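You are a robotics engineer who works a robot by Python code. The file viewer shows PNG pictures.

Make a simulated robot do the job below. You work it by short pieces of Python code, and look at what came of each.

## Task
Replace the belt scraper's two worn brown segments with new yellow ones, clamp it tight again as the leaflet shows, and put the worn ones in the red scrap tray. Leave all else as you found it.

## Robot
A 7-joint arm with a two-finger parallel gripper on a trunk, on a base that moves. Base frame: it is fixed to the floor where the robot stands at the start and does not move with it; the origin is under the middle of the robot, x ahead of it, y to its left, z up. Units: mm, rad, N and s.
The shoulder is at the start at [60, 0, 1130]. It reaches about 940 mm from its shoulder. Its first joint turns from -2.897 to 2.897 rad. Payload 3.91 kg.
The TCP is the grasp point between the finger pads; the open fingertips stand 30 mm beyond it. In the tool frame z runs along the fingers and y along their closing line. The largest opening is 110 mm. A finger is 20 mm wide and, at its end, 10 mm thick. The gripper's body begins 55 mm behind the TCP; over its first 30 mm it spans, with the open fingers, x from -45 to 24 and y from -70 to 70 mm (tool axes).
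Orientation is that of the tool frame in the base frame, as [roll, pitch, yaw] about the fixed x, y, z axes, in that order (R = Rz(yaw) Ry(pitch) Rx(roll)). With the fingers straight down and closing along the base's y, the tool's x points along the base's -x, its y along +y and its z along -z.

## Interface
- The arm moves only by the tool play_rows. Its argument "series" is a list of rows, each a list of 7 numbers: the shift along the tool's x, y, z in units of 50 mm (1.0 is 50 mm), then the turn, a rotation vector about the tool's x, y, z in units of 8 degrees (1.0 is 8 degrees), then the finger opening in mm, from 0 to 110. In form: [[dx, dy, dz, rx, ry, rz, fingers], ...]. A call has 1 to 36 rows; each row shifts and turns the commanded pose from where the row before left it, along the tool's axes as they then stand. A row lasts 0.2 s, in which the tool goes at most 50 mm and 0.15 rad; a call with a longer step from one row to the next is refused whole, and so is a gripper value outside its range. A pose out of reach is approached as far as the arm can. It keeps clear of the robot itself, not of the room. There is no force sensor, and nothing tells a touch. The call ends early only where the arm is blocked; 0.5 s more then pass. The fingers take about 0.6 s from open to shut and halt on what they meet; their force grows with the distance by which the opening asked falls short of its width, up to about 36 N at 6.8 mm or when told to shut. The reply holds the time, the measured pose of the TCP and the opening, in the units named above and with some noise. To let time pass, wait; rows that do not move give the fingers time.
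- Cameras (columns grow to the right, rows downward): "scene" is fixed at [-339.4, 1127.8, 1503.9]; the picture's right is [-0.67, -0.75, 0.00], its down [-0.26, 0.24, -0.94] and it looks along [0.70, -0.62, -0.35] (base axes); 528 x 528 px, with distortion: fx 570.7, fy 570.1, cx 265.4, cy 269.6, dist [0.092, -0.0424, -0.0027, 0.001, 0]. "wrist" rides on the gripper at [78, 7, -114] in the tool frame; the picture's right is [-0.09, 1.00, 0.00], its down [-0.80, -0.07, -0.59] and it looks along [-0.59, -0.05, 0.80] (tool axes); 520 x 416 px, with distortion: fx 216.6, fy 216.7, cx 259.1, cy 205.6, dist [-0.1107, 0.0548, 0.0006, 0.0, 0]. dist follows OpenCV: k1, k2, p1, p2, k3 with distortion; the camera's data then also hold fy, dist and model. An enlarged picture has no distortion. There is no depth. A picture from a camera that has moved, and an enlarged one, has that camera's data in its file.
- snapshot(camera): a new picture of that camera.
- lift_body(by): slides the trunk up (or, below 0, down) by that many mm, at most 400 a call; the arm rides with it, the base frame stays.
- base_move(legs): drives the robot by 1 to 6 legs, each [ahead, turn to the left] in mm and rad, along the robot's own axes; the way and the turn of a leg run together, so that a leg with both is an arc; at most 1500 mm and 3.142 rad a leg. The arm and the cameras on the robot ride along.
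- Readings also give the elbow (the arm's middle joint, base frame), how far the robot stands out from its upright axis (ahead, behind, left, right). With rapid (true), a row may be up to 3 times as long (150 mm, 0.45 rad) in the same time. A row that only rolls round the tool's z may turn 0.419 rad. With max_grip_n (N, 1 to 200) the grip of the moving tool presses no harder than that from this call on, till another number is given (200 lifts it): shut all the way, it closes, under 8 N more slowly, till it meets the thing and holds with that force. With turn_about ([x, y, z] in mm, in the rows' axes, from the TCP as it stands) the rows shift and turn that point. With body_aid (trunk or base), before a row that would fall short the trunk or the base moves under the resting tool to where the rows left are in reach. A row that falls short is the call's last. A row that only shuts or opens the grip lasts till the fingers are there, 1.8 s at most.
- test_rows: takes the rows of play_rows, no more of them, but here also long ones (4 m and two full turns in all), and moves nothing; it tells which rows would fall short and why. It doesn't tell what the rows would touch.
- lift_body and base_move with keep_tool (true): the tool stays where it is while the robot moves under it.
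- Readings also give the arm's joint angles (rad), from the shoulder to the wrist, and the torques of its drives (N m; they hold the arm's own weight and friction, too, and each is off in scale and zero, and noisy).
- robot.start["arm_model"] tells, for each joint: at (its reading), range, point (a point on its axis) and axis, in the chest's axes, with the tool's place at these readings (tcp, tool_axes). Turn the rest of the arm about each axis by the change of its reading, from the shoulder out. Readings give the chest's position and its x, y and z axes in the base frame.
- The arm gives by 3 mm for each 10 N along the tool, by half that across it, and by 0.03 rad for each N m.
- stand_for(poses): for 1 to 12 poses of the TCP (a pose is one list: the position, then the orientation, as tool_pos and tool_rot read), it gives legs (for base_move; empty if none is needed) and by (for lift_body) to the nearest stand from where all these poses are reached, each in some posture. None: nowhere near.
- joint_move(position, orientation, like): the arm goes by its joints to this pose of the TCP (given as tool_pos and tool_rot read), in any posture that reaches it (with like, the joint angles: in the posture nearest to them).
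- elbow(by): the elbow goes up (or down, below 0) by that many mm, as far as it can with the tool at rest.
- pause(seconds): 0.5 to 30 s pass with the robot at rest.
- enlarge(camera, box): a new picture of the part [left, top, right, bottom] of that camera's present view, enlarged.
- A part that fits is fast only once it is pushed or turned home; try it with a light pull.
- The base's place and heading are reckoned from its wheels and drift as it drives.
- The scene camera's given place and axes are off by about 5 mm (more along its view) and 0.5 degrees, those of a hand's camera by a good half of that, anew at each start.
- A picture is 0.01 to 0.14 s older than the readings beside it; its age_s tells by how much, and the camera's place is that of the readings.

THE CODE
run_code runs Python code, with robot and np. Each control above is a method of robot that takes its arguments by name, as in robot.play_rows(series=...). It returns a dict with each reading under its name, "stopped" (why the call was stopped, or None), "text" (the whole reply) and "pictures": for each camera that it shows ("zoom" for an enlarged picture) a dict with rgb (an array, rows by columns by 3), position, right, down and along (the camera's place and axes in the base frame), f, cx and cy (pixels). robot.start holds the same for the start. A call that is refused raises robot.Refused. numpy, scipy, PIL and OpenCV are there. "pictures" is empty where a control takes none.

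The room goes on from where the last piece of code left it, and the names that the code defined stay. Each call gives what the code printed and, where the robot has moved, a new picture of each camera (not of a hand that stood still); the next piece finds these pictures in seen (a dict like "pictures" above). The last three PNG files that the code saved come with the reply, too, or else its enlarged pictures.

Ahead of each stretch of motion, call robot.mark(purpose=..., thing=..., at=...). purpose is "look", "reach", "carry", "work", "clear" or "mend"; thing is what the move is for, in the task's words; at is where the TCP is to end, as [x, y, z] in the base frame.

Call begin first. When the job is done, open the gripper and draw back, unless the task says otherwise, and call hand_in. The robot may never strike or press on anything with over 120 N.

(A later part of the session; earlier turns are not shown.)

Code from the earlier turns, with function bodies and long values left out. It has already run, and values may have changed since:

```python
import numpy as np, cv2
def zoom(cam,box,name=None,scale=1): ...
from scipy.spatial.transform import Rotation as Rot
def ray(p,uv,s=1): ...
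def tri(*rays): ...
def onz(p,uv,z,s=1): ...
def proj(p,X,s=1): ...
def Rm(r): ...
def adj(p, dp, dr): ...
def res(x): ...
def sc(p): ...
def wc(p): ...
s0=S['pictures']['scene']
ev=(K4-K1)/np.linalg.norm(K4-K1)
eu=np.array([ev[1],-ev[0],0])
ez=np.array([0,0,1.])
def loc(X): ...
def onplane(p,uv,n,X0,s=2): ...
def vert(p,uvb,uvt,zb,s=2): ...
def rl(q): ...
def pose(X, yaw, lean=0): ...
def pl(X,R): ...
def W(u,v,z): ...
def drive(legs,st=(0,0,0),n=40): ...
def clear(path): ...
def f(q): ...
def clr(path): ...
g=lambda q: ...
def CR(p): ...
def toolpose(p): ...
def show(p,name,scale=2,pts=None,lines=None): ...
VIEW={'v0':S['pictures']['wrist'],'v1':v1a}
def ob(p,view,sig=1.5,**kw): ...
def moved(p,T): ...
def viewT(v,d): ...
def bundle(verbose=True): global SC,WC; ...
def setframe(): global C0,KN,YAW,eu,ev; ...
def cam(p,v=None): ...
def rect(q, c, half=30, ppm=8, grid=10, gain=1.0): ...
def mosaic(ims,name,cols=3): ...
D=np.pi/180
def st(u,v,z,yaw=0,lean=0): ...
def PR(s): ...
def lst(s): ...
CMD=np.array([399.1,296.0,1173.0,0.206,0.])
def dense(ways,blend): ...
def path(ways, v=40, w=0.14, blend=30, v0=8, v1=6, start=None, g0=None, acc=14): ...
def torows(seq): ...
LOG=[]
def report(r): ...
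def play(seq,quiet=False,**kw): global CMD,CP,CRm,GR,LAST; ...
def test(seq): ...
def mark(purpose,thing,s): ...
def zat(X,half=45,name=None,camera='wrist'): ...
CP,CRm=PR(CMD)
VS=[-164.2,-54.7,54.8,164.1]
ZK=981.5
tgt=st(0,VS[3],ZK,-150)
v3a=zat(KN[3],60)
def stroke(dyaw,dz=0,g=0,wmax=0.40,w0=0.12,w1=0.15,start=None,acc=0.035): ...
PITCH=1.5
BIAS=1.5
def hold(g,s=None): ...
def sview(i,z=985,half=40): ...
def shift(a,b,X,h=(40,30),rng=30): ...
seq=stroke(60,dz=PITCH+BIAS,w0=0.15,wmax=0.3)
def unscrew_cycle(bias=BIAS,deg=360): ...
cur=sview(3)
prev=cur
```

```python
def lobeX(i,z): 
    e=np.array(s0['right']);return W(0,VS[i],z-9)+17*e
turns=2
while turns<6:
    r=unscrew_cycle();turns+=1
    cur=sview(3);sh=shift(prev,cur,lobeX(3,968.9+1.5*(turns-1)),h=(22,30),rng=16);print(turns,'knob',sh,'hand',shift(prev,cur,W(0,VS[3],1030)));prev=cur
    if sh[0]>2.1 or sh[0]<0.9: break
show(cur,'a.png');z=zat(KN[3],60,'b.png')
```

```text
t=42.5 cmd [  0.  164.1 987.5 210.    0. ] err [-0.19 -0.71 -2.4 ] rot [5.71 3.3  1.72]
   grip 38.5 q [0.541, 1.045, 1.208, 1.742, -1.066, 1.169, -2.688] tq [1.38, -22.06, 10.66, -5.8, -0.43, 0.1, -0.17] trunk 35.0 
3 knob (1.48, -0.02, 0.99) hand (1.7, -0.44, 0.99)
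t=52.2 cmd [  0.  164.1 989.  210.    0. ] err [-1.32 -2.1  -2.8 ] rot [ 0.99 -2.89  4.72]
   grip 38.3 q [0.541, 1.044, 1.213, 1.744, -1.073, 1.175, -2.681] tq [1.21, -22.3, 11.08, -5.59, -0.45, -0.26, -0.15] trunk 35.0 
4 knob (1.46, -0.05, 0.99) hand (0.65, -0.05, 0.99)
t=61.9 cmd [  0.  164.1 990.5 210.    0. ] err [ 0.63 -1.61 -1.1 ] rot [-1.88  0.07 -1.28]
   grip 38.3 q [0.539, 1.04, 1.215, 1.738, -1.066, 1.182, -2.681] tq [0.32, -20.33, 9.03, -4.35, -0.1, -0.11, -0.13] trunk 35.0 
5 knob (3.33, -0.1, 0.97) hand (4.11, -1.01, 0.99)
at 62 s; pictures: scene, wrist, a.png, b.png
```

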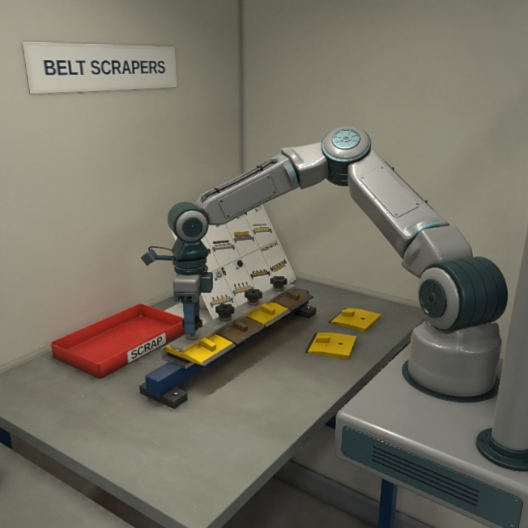

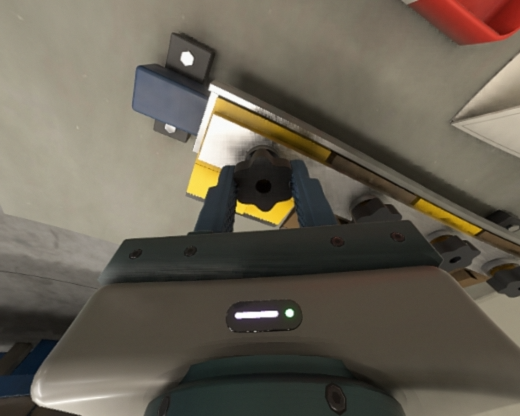

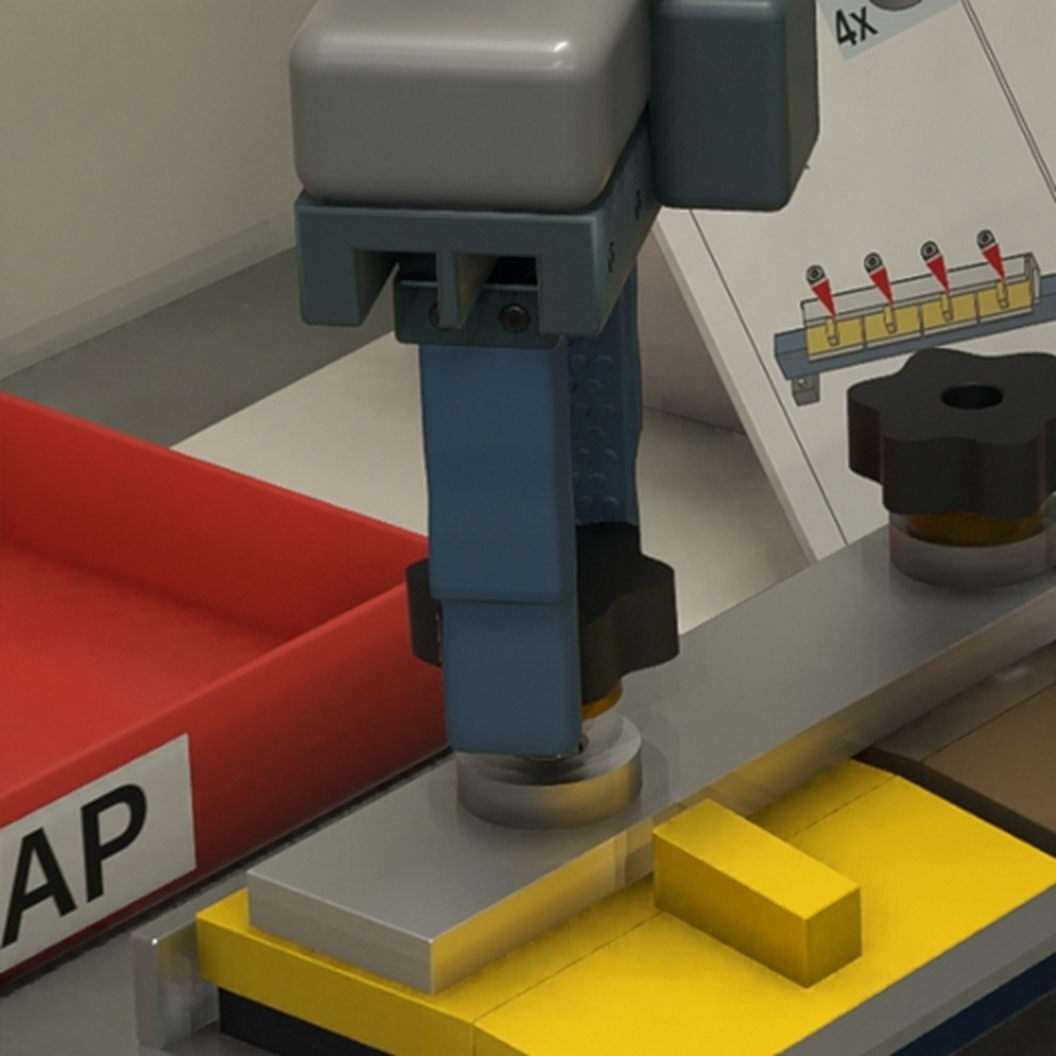

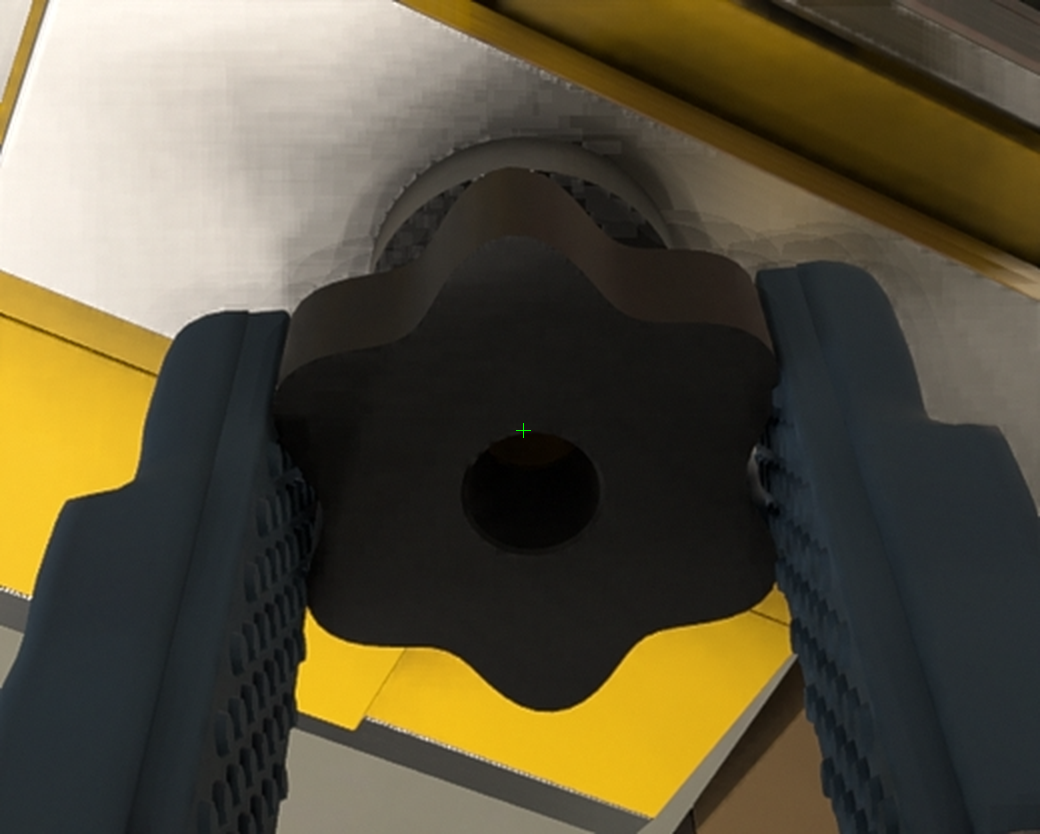

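```python
KP=[(-150,-10),(-150,60),(-150,130),(-150,200)]
ZKT=874.0
def knob_down(i,yaw=30):
    c=lst(CMD);u,v=KP[i];tgt=st(u,v,ZKT,yaw)
    mark('carry','star knob',tgt)
    seq=path([(st(c[0],c[1],1015,c[3]),0),(st(u,v,1000,yaw+25),0),(st(u,v,900,yaw),0),(tgt,0)],v=45,w=0.3,blend=[14,45,5],v0=6,v1=3)
    return play(seq)
r=knob_down(3)
z=zat(W(*KP[3],850),45,'a.png','scene');zs=sview(3,950,30);show(zs,'b.png')
```

```text
t=65.6 cmd [-150.  200.  874.   30.    0.] err [-0.49 -0.79 -0.1 ] rot [1.11 5.26 2.31]
   grip 38.3 q [-0.079, 0.696, 0.367, 2.213, -0.719, 0.351, 0.511] tq [0.17, -17.39, 2.99, -2.6, 0.13, 0.03, -0.08] trunk 35.0
at 66 s; pictures: scene, wrist, a.png, b.png
```

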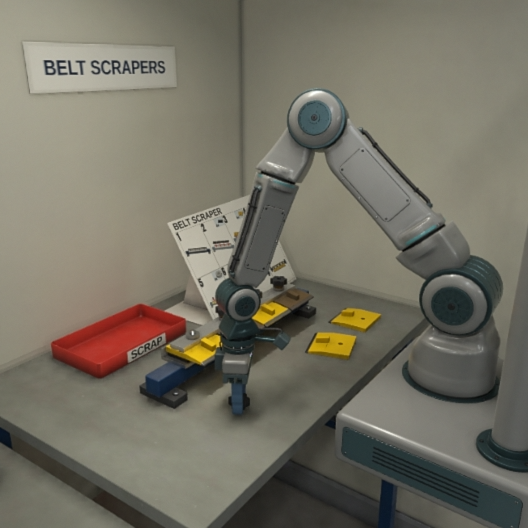

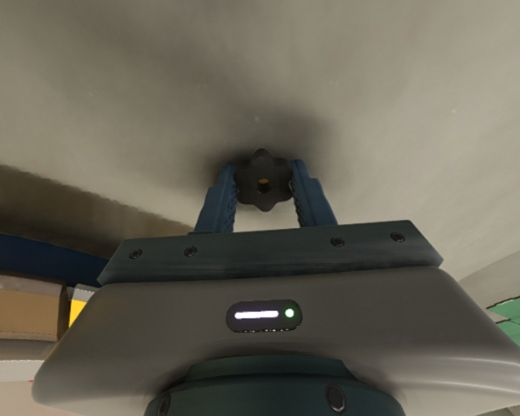

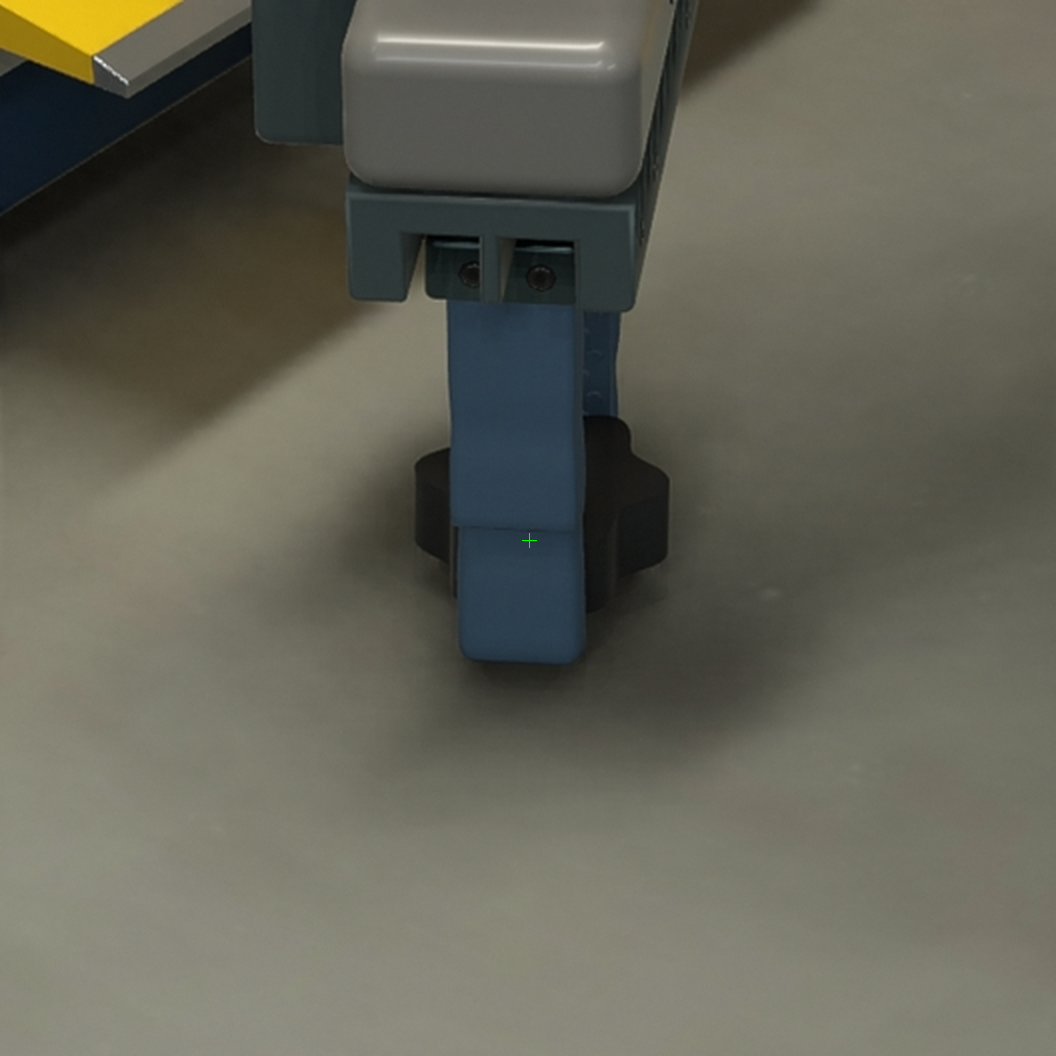

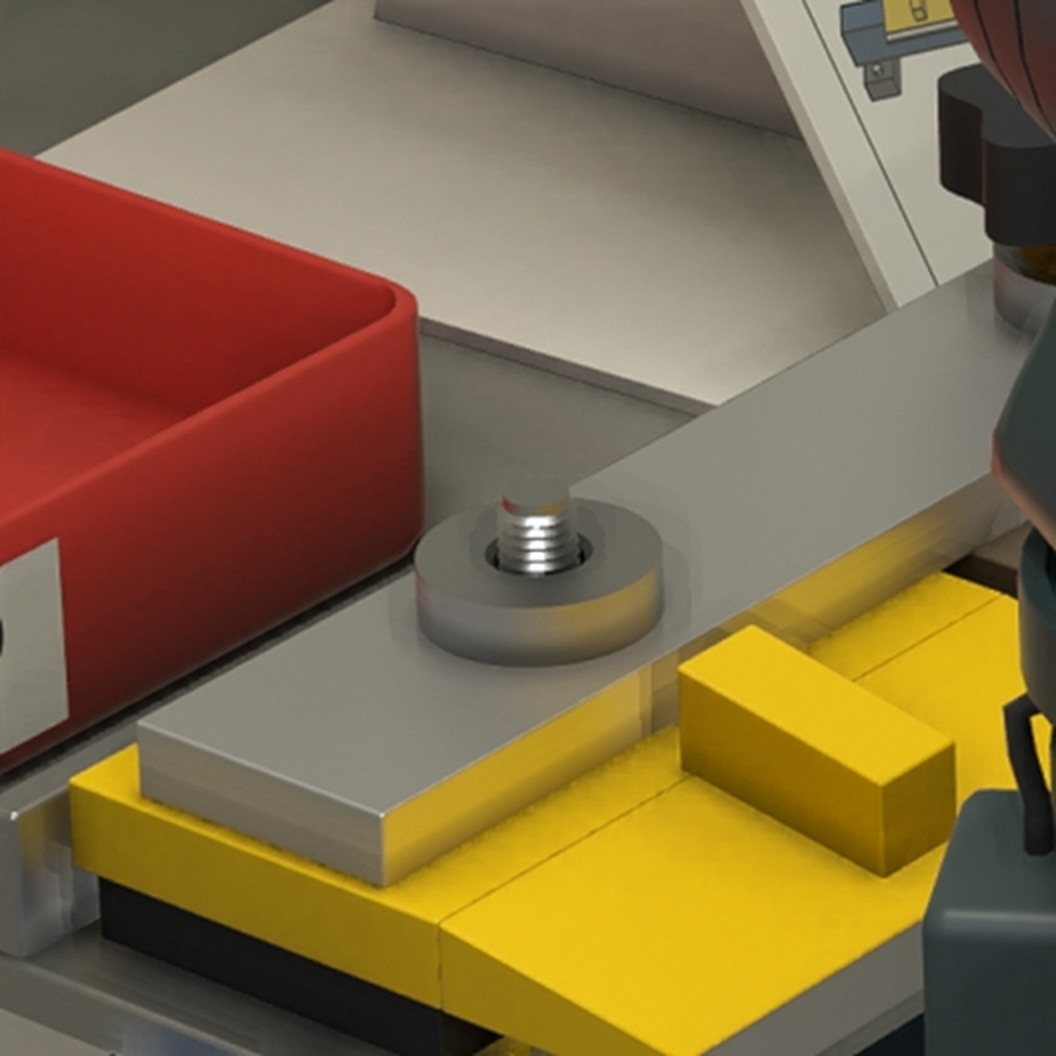

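```python
def to_knob(i,yaw0):
    c=lst(CMD);tgt=st(0,VS[i],ZK,yaw0)
    mark('clear','star knob',st(c[0],c[1],915,c[3]));play(hold(54),quiet=True)
    mark('reach','star knob',tgt)
    seq=path([(st(c[0],c[1],915,c[3]),54),(st(c[0]+10,c[1]+(VS[i]-c[1])*0.3,1035,c[3]+(yaw0-c[3])*0.35),54),(st(0,VS[i],1040,yaw0),54),(st(0,VS[i],1005,yaw0),54),(tgt,54)],v=45,w=0.3,blend=[15,45,20,5],v0=10,v1=5)
    return play(seq+hold(0,tgt))
r=to_knob(2,-150)
z=zat(KN[2],60,'a.png');zk=zat(W(*KP[3],862),30,'b.png','scene');cur=sview(2);show(cur,'c.png')
```

```text
t=70.1 cmd [   0.    54.8  981.5 -150.     0. ] err [ 1.12 -2.52  1.  ] rot [ 0.11 -3.39 -4.28]
   grip 38.1 q [-0.091, 0.613, -0.098, 1.789, 0.082, 0.742, 2.557] tq [0.12, -17.48, 0.68, -3.55, 0.09, 0.21, -0.09] trunk 35.0
at 70 s; pictures: scene, wrist, a.png, b.png, c.png
```

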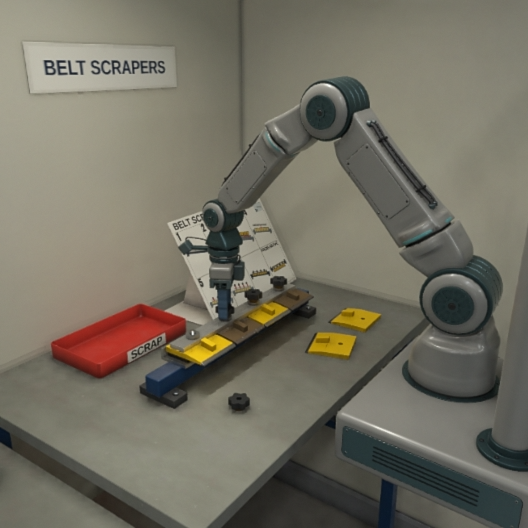

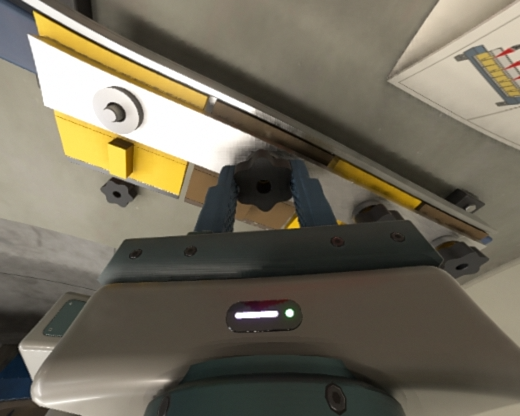

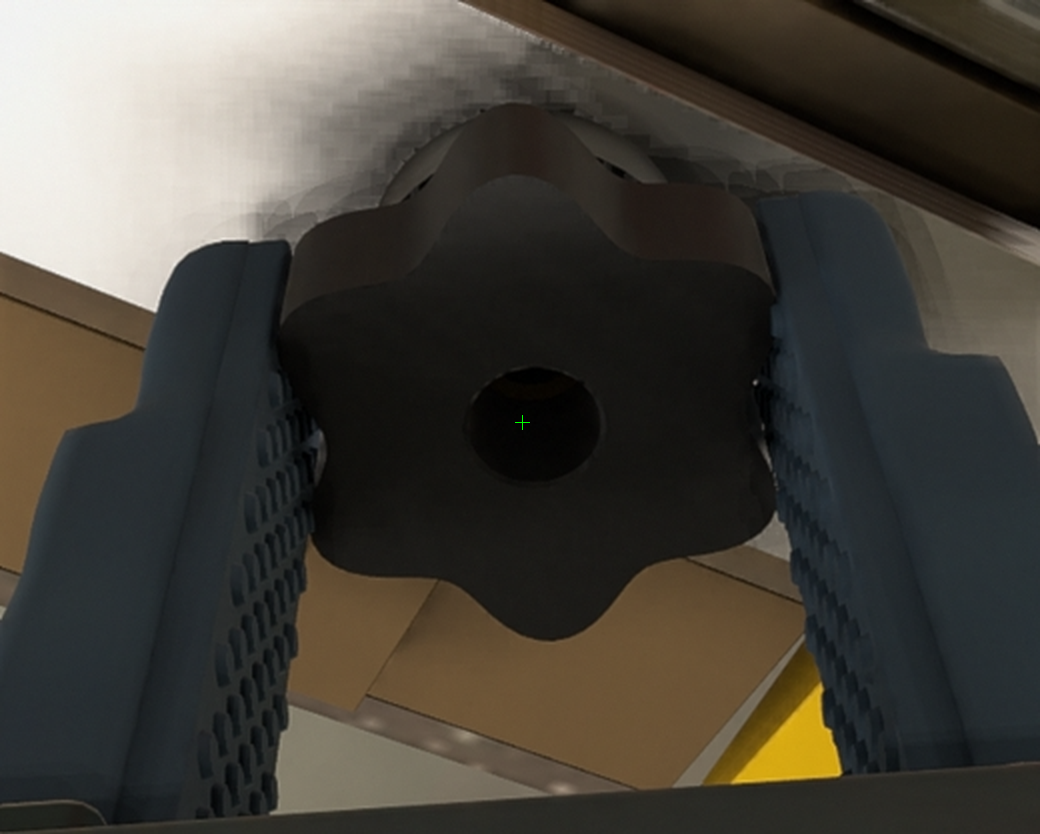

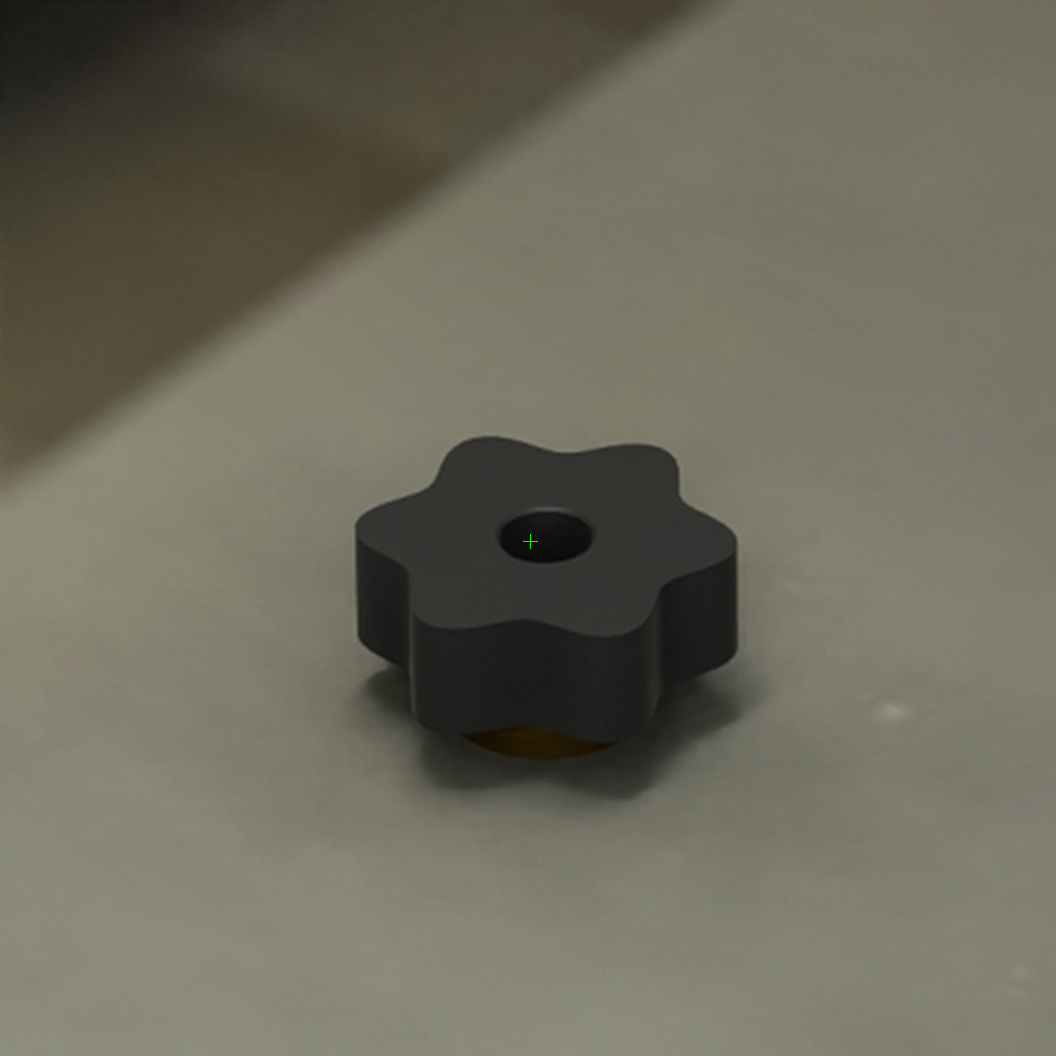

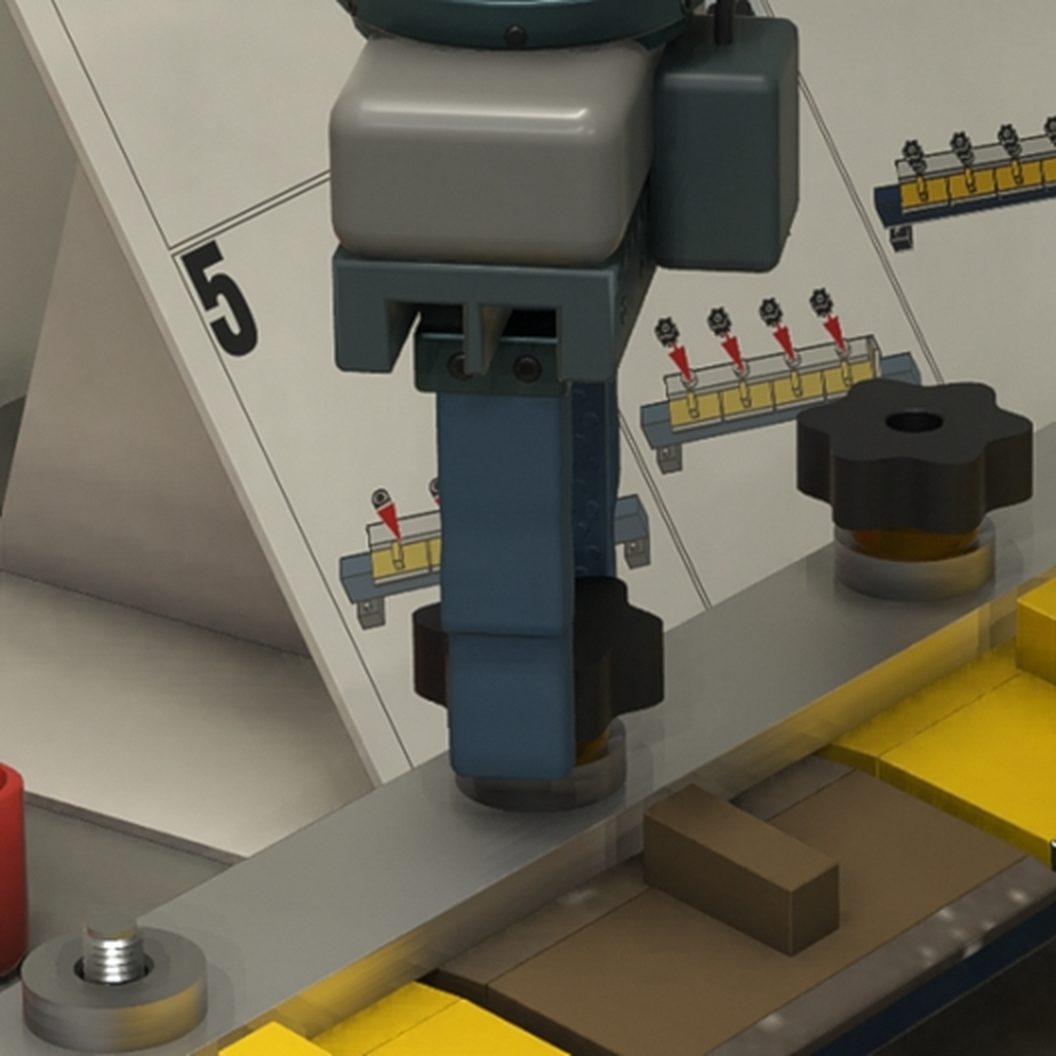

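```python
def report(r):
    B=np.stack([eu,ev,ez]);P=np.array(r['tool_pos']);R=Rm(r['tool_rot'])
    P2,R2=toolpose(robot.snapshot(camera='wrist')['pictures']['wrist'])
    print(f"t={r['time']} cmd {lst(CMD)} err {B@(P-CP)} {B@Rot.from_matrix(R@CRm.T).as_rotvec()*1000} | cam {B@(P2-CP)} {B@Rot.from_matrix(R2@CRm.T).as_rotvec()*1000}")
    print('   grip',r['gripper_width'],'q',r['joint angles'],'tq',r['joint torques'],'trunk',r['trunk travel left (down, up)'][1],'STOP '+str(r['stopped']) if r['stopped'] else '')
report(LAST)
v4a=zat(KN[2],60);VIEW['v4']=v4a;ob(v4a,'v4',2,K3=(535,427))
v4b=zoom('wrist',[70,75,170,215]);show(v4b,'c.png')
def unscrew_cycle(bias=BIAS,deg=360,loud=False):
    seq=hold(53)+stroke(-deg,dz=-BIAS,g=53,wmax=0.41,w0=0.2,w1=0.08,acc=0.06)
    play(seq,quiet=not loud)
    seq=hold(0)+stroke(deg,dz=PITCH*deg/360+bias,wmax=0.38,w0=0.15,w1=0.15,acc=0.05)
    return play(seq,quiet=not loud)
def unscrew(i):
    global cur
    prev=sview(i);seq=stroke(360,dz=PITCH+BIAS,w0=0.05,wmax=0.38,acc=0.04);mark('work','star knob',seq[-1]);play(seq)
    for n in range(1,7):
        if n>1: unscrew_cycle(loud=(n==3))
        cur=sview(i);sh=shift(prev,cur,lobeX(i,968.9+1.5*(n-1)),h=(20,26),rng=16);print('turn',n,sh);prev=cur
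        if sh[0]>2.1 or sh[0]<0.9: break
    report(LAST);return n,sh
print(unscrew(2));show(cur,'a.png')
```

```text
t=70.1 cmd [   0.    54.8  981.5 -150.     0. ] err [ 1.12 -2.52  1.  ] [ 0.11 -3.39 -4.28] | cam [ 0.88 -0.32  1.5 ] [-1.79 -3.6  -3.99]
   grip 38.1 q [-0.091, 0.613, -0.098, 1.789, 0.082, 0.742, 2.557] tq [0.12, -17.48, 0.68, -3.55, 0.09, 0.21, -0.09] trunk 35.0 
t=74.9 cmd [  0.   54.8 984.5 210.    0. ] err [ 0.52 -1.05 -0.1 ] [ 0.62 -4.26  0.72] | cam [ 0.39  0.28 -0.02] [ 2.17 -4.89 -0.98]
   grip 38.1 q [0.787, 1.068, 1.26, 1.789, -1.115, 1.194, -2.847] tq [1.0, -18.59, 8.81, -2.91, 0.23, 0.52, -0.15] trunk 35.0 
turn 1 (1.38, -0.03, 0.99)
turn 2 (1.57, 0.02, 0.99)
t=89.2 cmd [   0.    54.8  984.5 -150.     0. ] err [-0.49 -2.36 -1.  ] [ 4.61 -0.81 -4.27] | cam [ 0.94 -1.34 -1.13] [ 4.34  0.11 -2.97]
   grip 53.3 q [-0.061, 0.609, -0.061, 1.789, 0.058, 0.742, 2.571] tq [0.6, -19.57, 0.47, -6.14, -0.02, -0.04, -0.13] trunk 35.0 
t=94.1 cmd [  0.   54.8 987.5 210.    0. ] err [ 0.15 -1.79 -1.5 ] [ 3.38 -2.66  1.73] | cam [ 0.42 -1.66 -1.01] [ 2.2  -1.94  0.91]
   grip 38.4 q [0.791, 1.073, 1.267, 1.787, -1.115, 1.199, -2.85] tq [0.53, -20.17, 10.7, -4.21, -0.16, 0.01, -0.16] trunk 35.0 
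turn 3 (1.46, -0.01, 0.99)
turn 4 (1.46, -0.0, 0.99)
turn 5 (2.52, -0.66, 0.98)
t=113.3 cmd [  0.   54.8 990.5 210.    0. ] err [ 0.42 -0.62  0.  ] [ 1.51 -1.44  0.72] | cam [0.07 0.78 1.63] [ 0.6  -0.72 -0.85]
   grip 38.2 q [0.792, 1.073, 1.278, 1.785, -1.115, 1.211, -2.845] tq [0.75, -19.9, 9.69, -3.0, 0.13, -0.11, -0.05] trunk 35.0 
(5, (2.52, -0.66, 0.98))
at 113 s; pictures: scene, wrist, c.png, a.png
```

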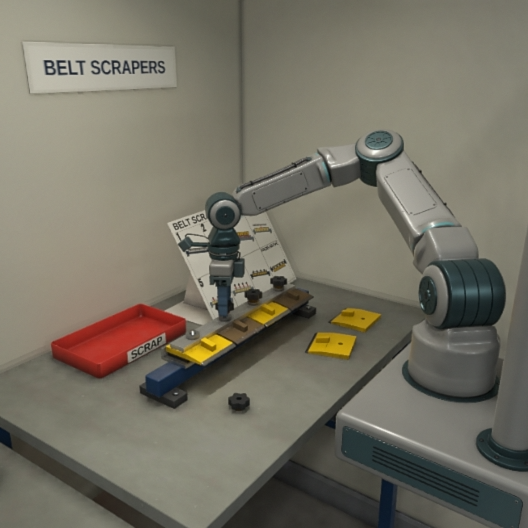

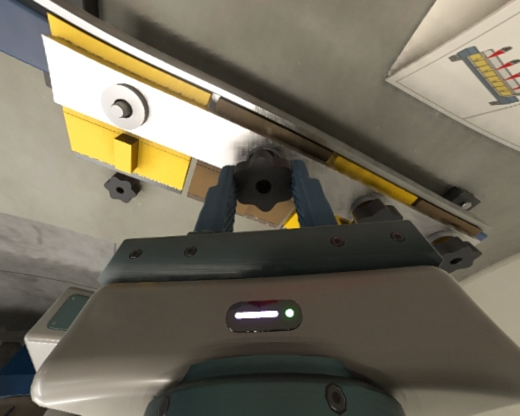

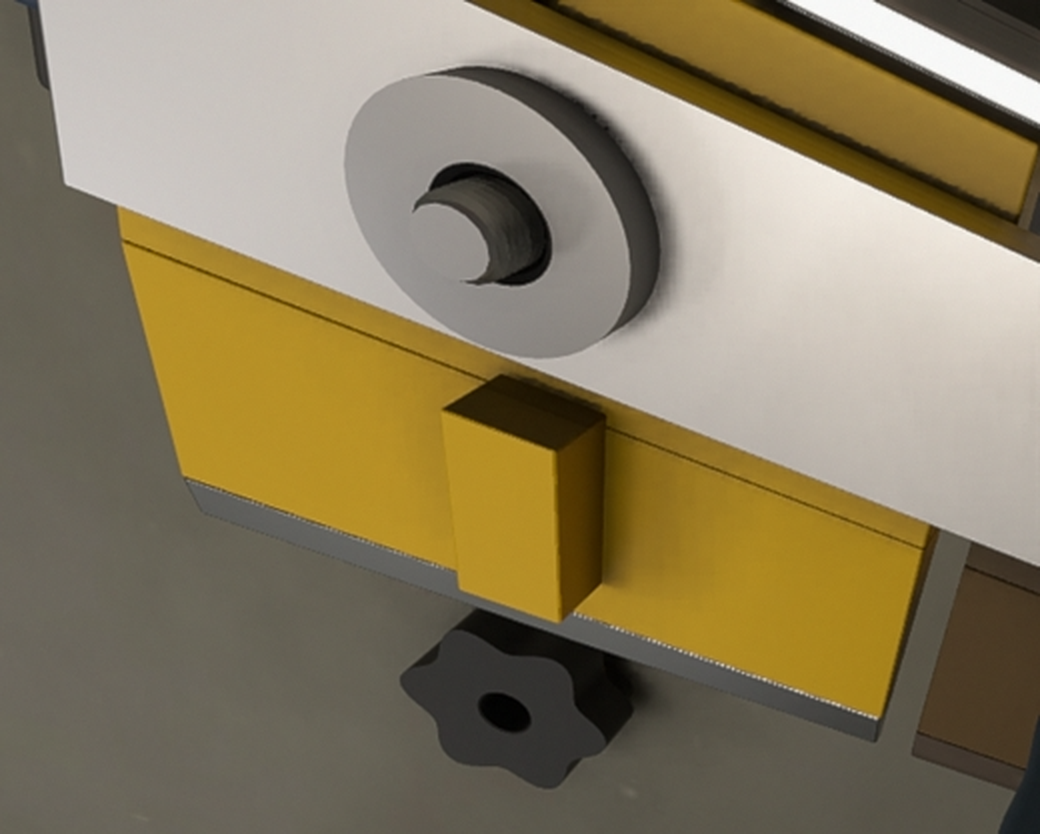

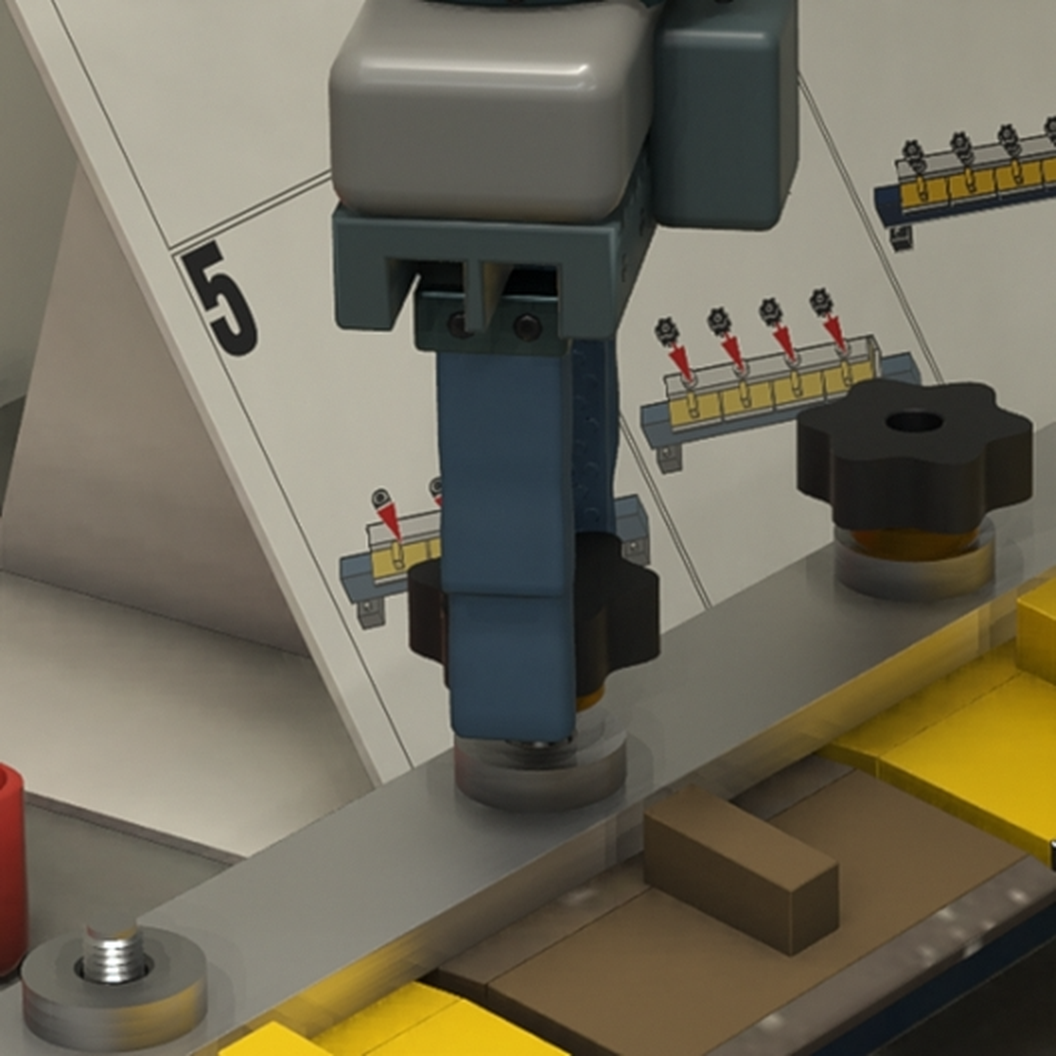

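```python
ob(v4b,'v4',2,barF=(65,184),TK4=(504,712));ob(zk,'s',TK4=(546,536))
ZKT=875.0
r=knob_down(2)
def testlong(states):
    print(robot.test_rows(series=torows([np.r_[s,54] for s in states]))['text'])
c=lst(CMD)
for i in (1,0):
  for y0 in (-210,-150):
    print(i,y0);testlong([st(c[0],c[1],1035,-30),st(0,VS[i],1040,(y0-30)/2),st(0,VS[i],ZK,y0)]+[st(0,VS[i],ZK,y0+k*90) for k in range(1,5)])
```

```text
t=117.0 cmd [-150.  130.  875.   30.    0.] err [ 0.49 -1.02  0.  ] [ 2.75  0.43 -1.68] | cam [ 0.17 -0.25 -0.36] [ 2.8   0.77 -4.2 ]
   grip 38.2 q [0.134, 0.684, 0.407, 2.279, -0.864, 0.333, 0.487] tq [-0.33, -16.36, 2.74, -2.42, -0.04, -0.14, -0.02] trunk 35.0 
1 -210
every row is in reach
1 -150
every row is in reach
0 -210
every row is in reach
0 -150
would fall short: row 7 (row 7: joint 7 at its end (1 is at the shoulder); short by 0.0 mm and 0.209 rad; another posture of the arm reaches the last pose; with body_aid the robot looks for a place from which the rows are in reach)
at 117 s; pictures: scene, wrist
```

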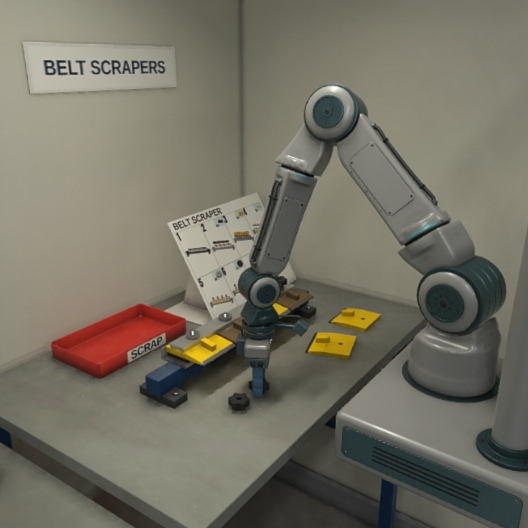

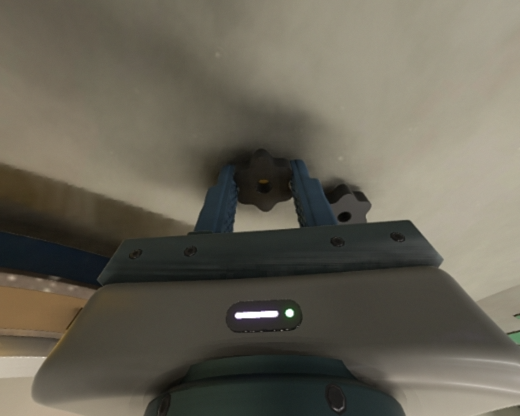

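```python
def to_knob(i,yaw0):
    c=lst(CMD);tgt=st(0,VS[i],ZK,yaw0)
    mark('clear','star knob',st(c[0],c[1],915,c[3]));play(hold(54),quiet=True)
    mark('reach','star knob',tgt)
    seq=path([(st(c[0],c[1],915,c[3]),54),(st(c[0]+10,c[1]+(VS[i]-c[1])*0.3,1035,c[3]+(yaw0-c[3])*0.35),54),(st(0,VS[i],1040,yaw0),54),(st(0,VS[i],1005,yaw0),54),(tgt,54)],v=45,w=0.3,blend=[15,45,20,5],v0=10,v1=4)
    return play(seq)
r=to_knob(1,-210)
v5a=zat(KN[1],60,'a.png');cur=sview(1);show(cur,'b.png')
v5b=zat(W(*KP[2],862),30,'c.png','scene')
```

```text
t=122.0 cmd [   0.   -54.7  981.5 -210.     0. ] err [-0.19 -0.66 -0.7 ] [-0.99 -2.89 -0.08] | cam [-0.27  0.4  -1.24] [ 0.09 -2.18 -1.  ]
   grip 54.2 q [-0.391, 0.81, -0.838, 1.749, 0.74, 0.927, 2.889] tq [0.58, -19.94, -4.71, -4.84, 0.01, -0.19, -0.11] trunk 35.0
at 122 s; pictures: scene, wrist, a.png, b.png, c.png
```

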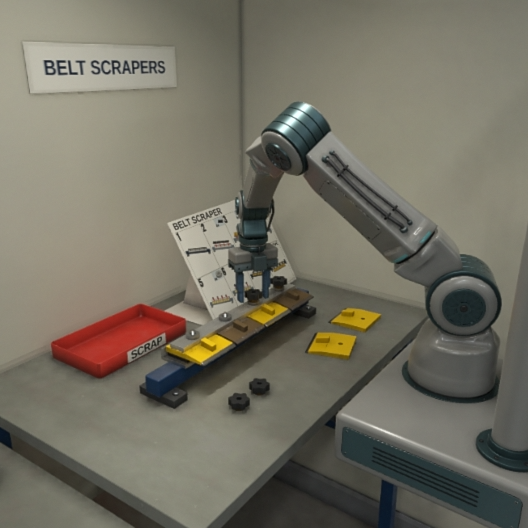

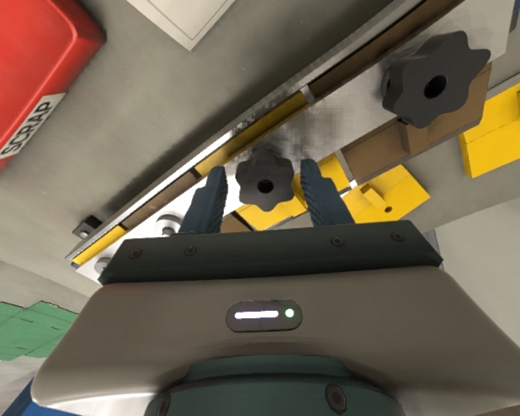

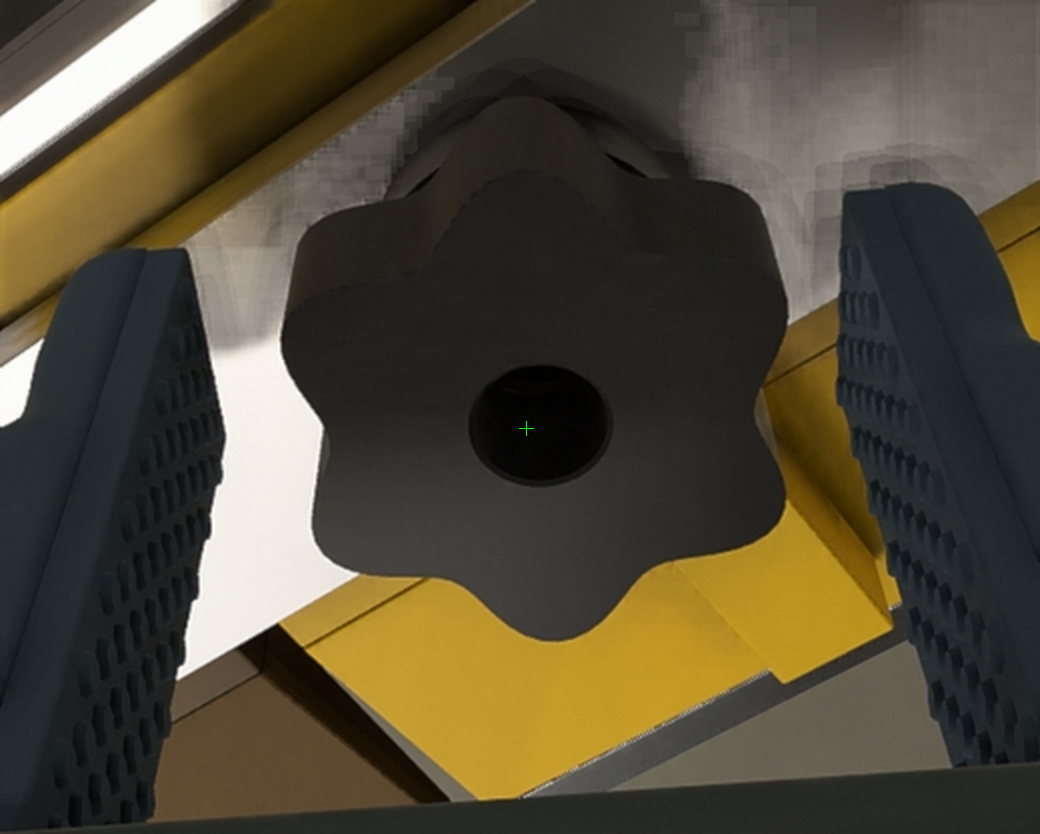

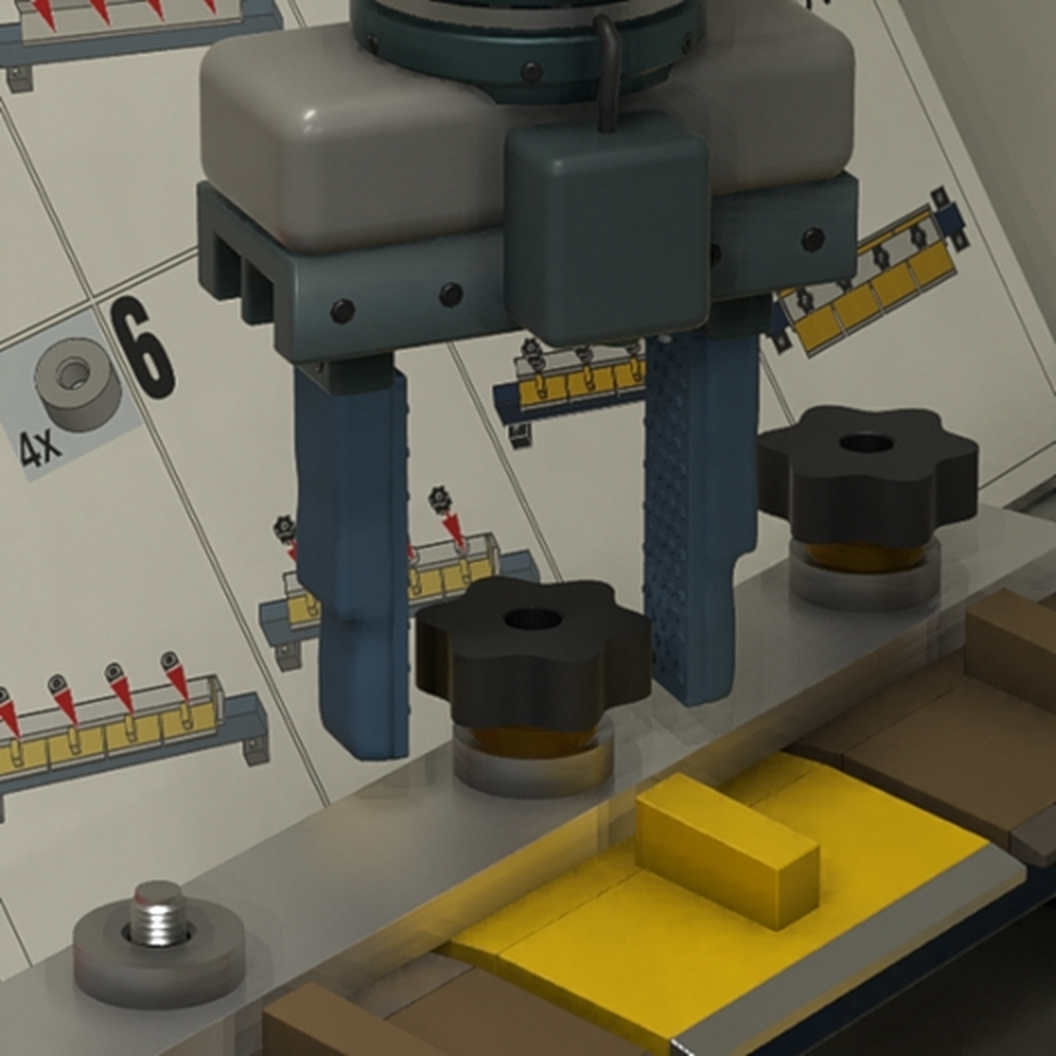

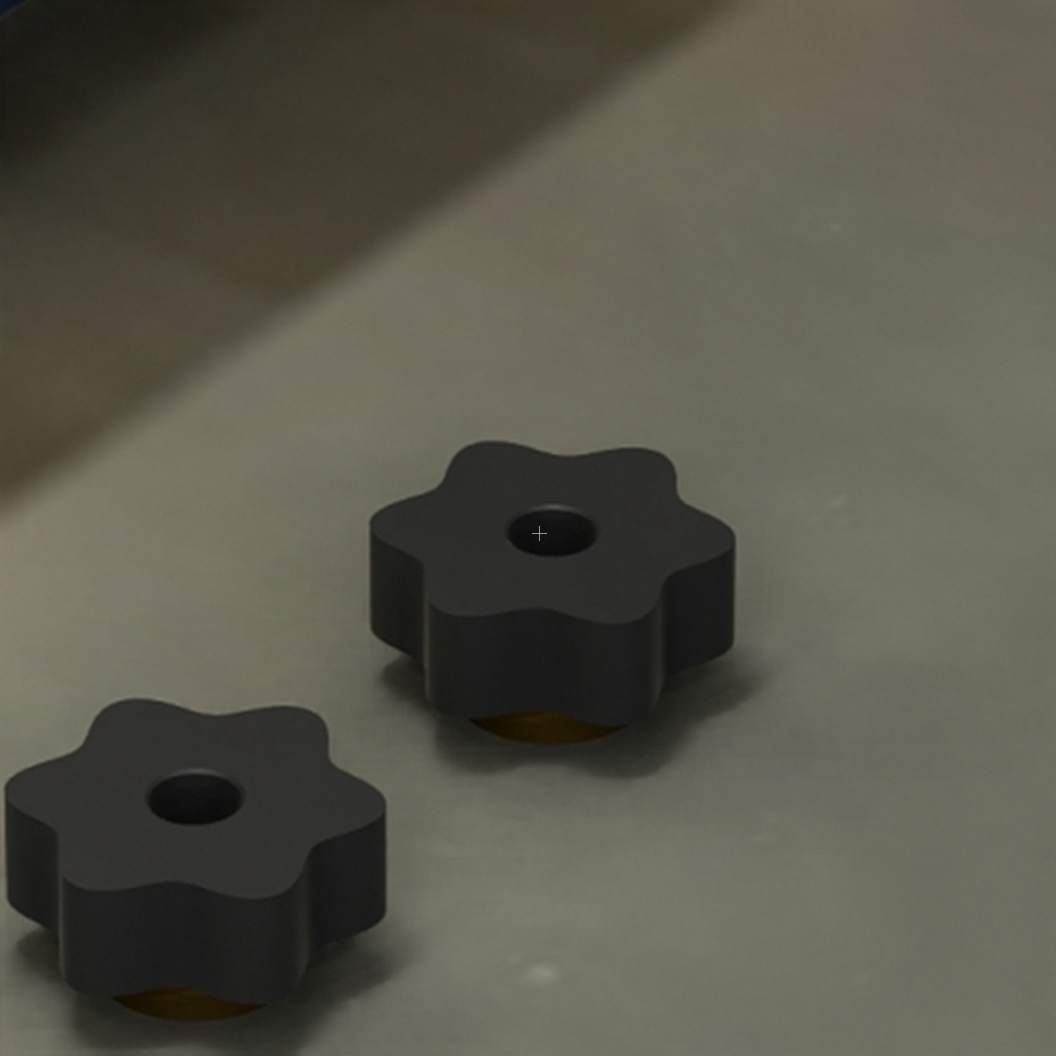

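```python
VIEW['v5']=v5a;ob(v5a,'v5',2,K2=(541,426))
v5c=zoom('wrist',[370,40,520,160]);show(v5c,'b.png')
v5d=zoom('wrist',[340,150,440,230]);show(v5d,'c.png')
def lobeX(i,z): return W(0,VS[i],z-3)
def unscrew(i):
    global cur
    prev=sview(i);seq=hold(0)+stroke(360,dz=PITCH+BIAS,w0=0.05,wmax=0.38,acc=0.04);mark('work','star knob',seq[-1]);play(seq)
    for n in range(1,7):
        if n>1: unscrew_cycle()
        cur=sview(i);sh=shift(prev,cur,lobeX(i,968.9+1.5*(n-1)),h=(36,32),rng=16);print('turn',n,sh);prev=cur
        if sh[0]>2.1 or sh[0]<0.9 or n==5: break
    report(LAST);return n,sh
print(unscrew(1));show(cur,'a.png')
```

```text
t=127.3 cmd [  0.  -54.7 984.5 150.    0. ] err [-1.62 -1.57 -2.4 ] [-2.38 -0.94  5.92] | cam [-0.62 -0.67 -1.49] [-2.11  0.04  6.14]
   grip 38.2 q [0.667, 0.735, 0.661, 1.749, -0.578, 0.86, -2.382] tq [-0.12, -22.71, 7.43, -8.29, 0.03, -0.7, -0.19] trunk 35.0 
turn 1 (1.46, -0.12, 0.97)
turn 2 (1.38, -0.33, 0.96)
turn 3 (1.47, -0.28, 0.95)
turn 4 (1.4, -0.23, 0.95)
turn 5 (3.5, -0.67, 0.97)
t=165.3 cmd [  0.  -54.7 990.5 150.    0. ] err [ 0.92 -1.22 -0.1 ] [ 3.25  0.43 -1.08] | cam [-0.12  0.05  0.24] [ 3.13  3.16 -0.95]
   grip 38.3 q [0.656, 0.716, 0.646, 1.74, -0.539, 0.871, -2.405] tq [-0.02, -20.25, 4.53, -5.99, 0.0, 0.0, -0.02] trunk 35.0 
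(5, (3.5, -0.67, 0.97))
at 165 s; pictures: scene, wrist, b.png, c.png, a.png
```

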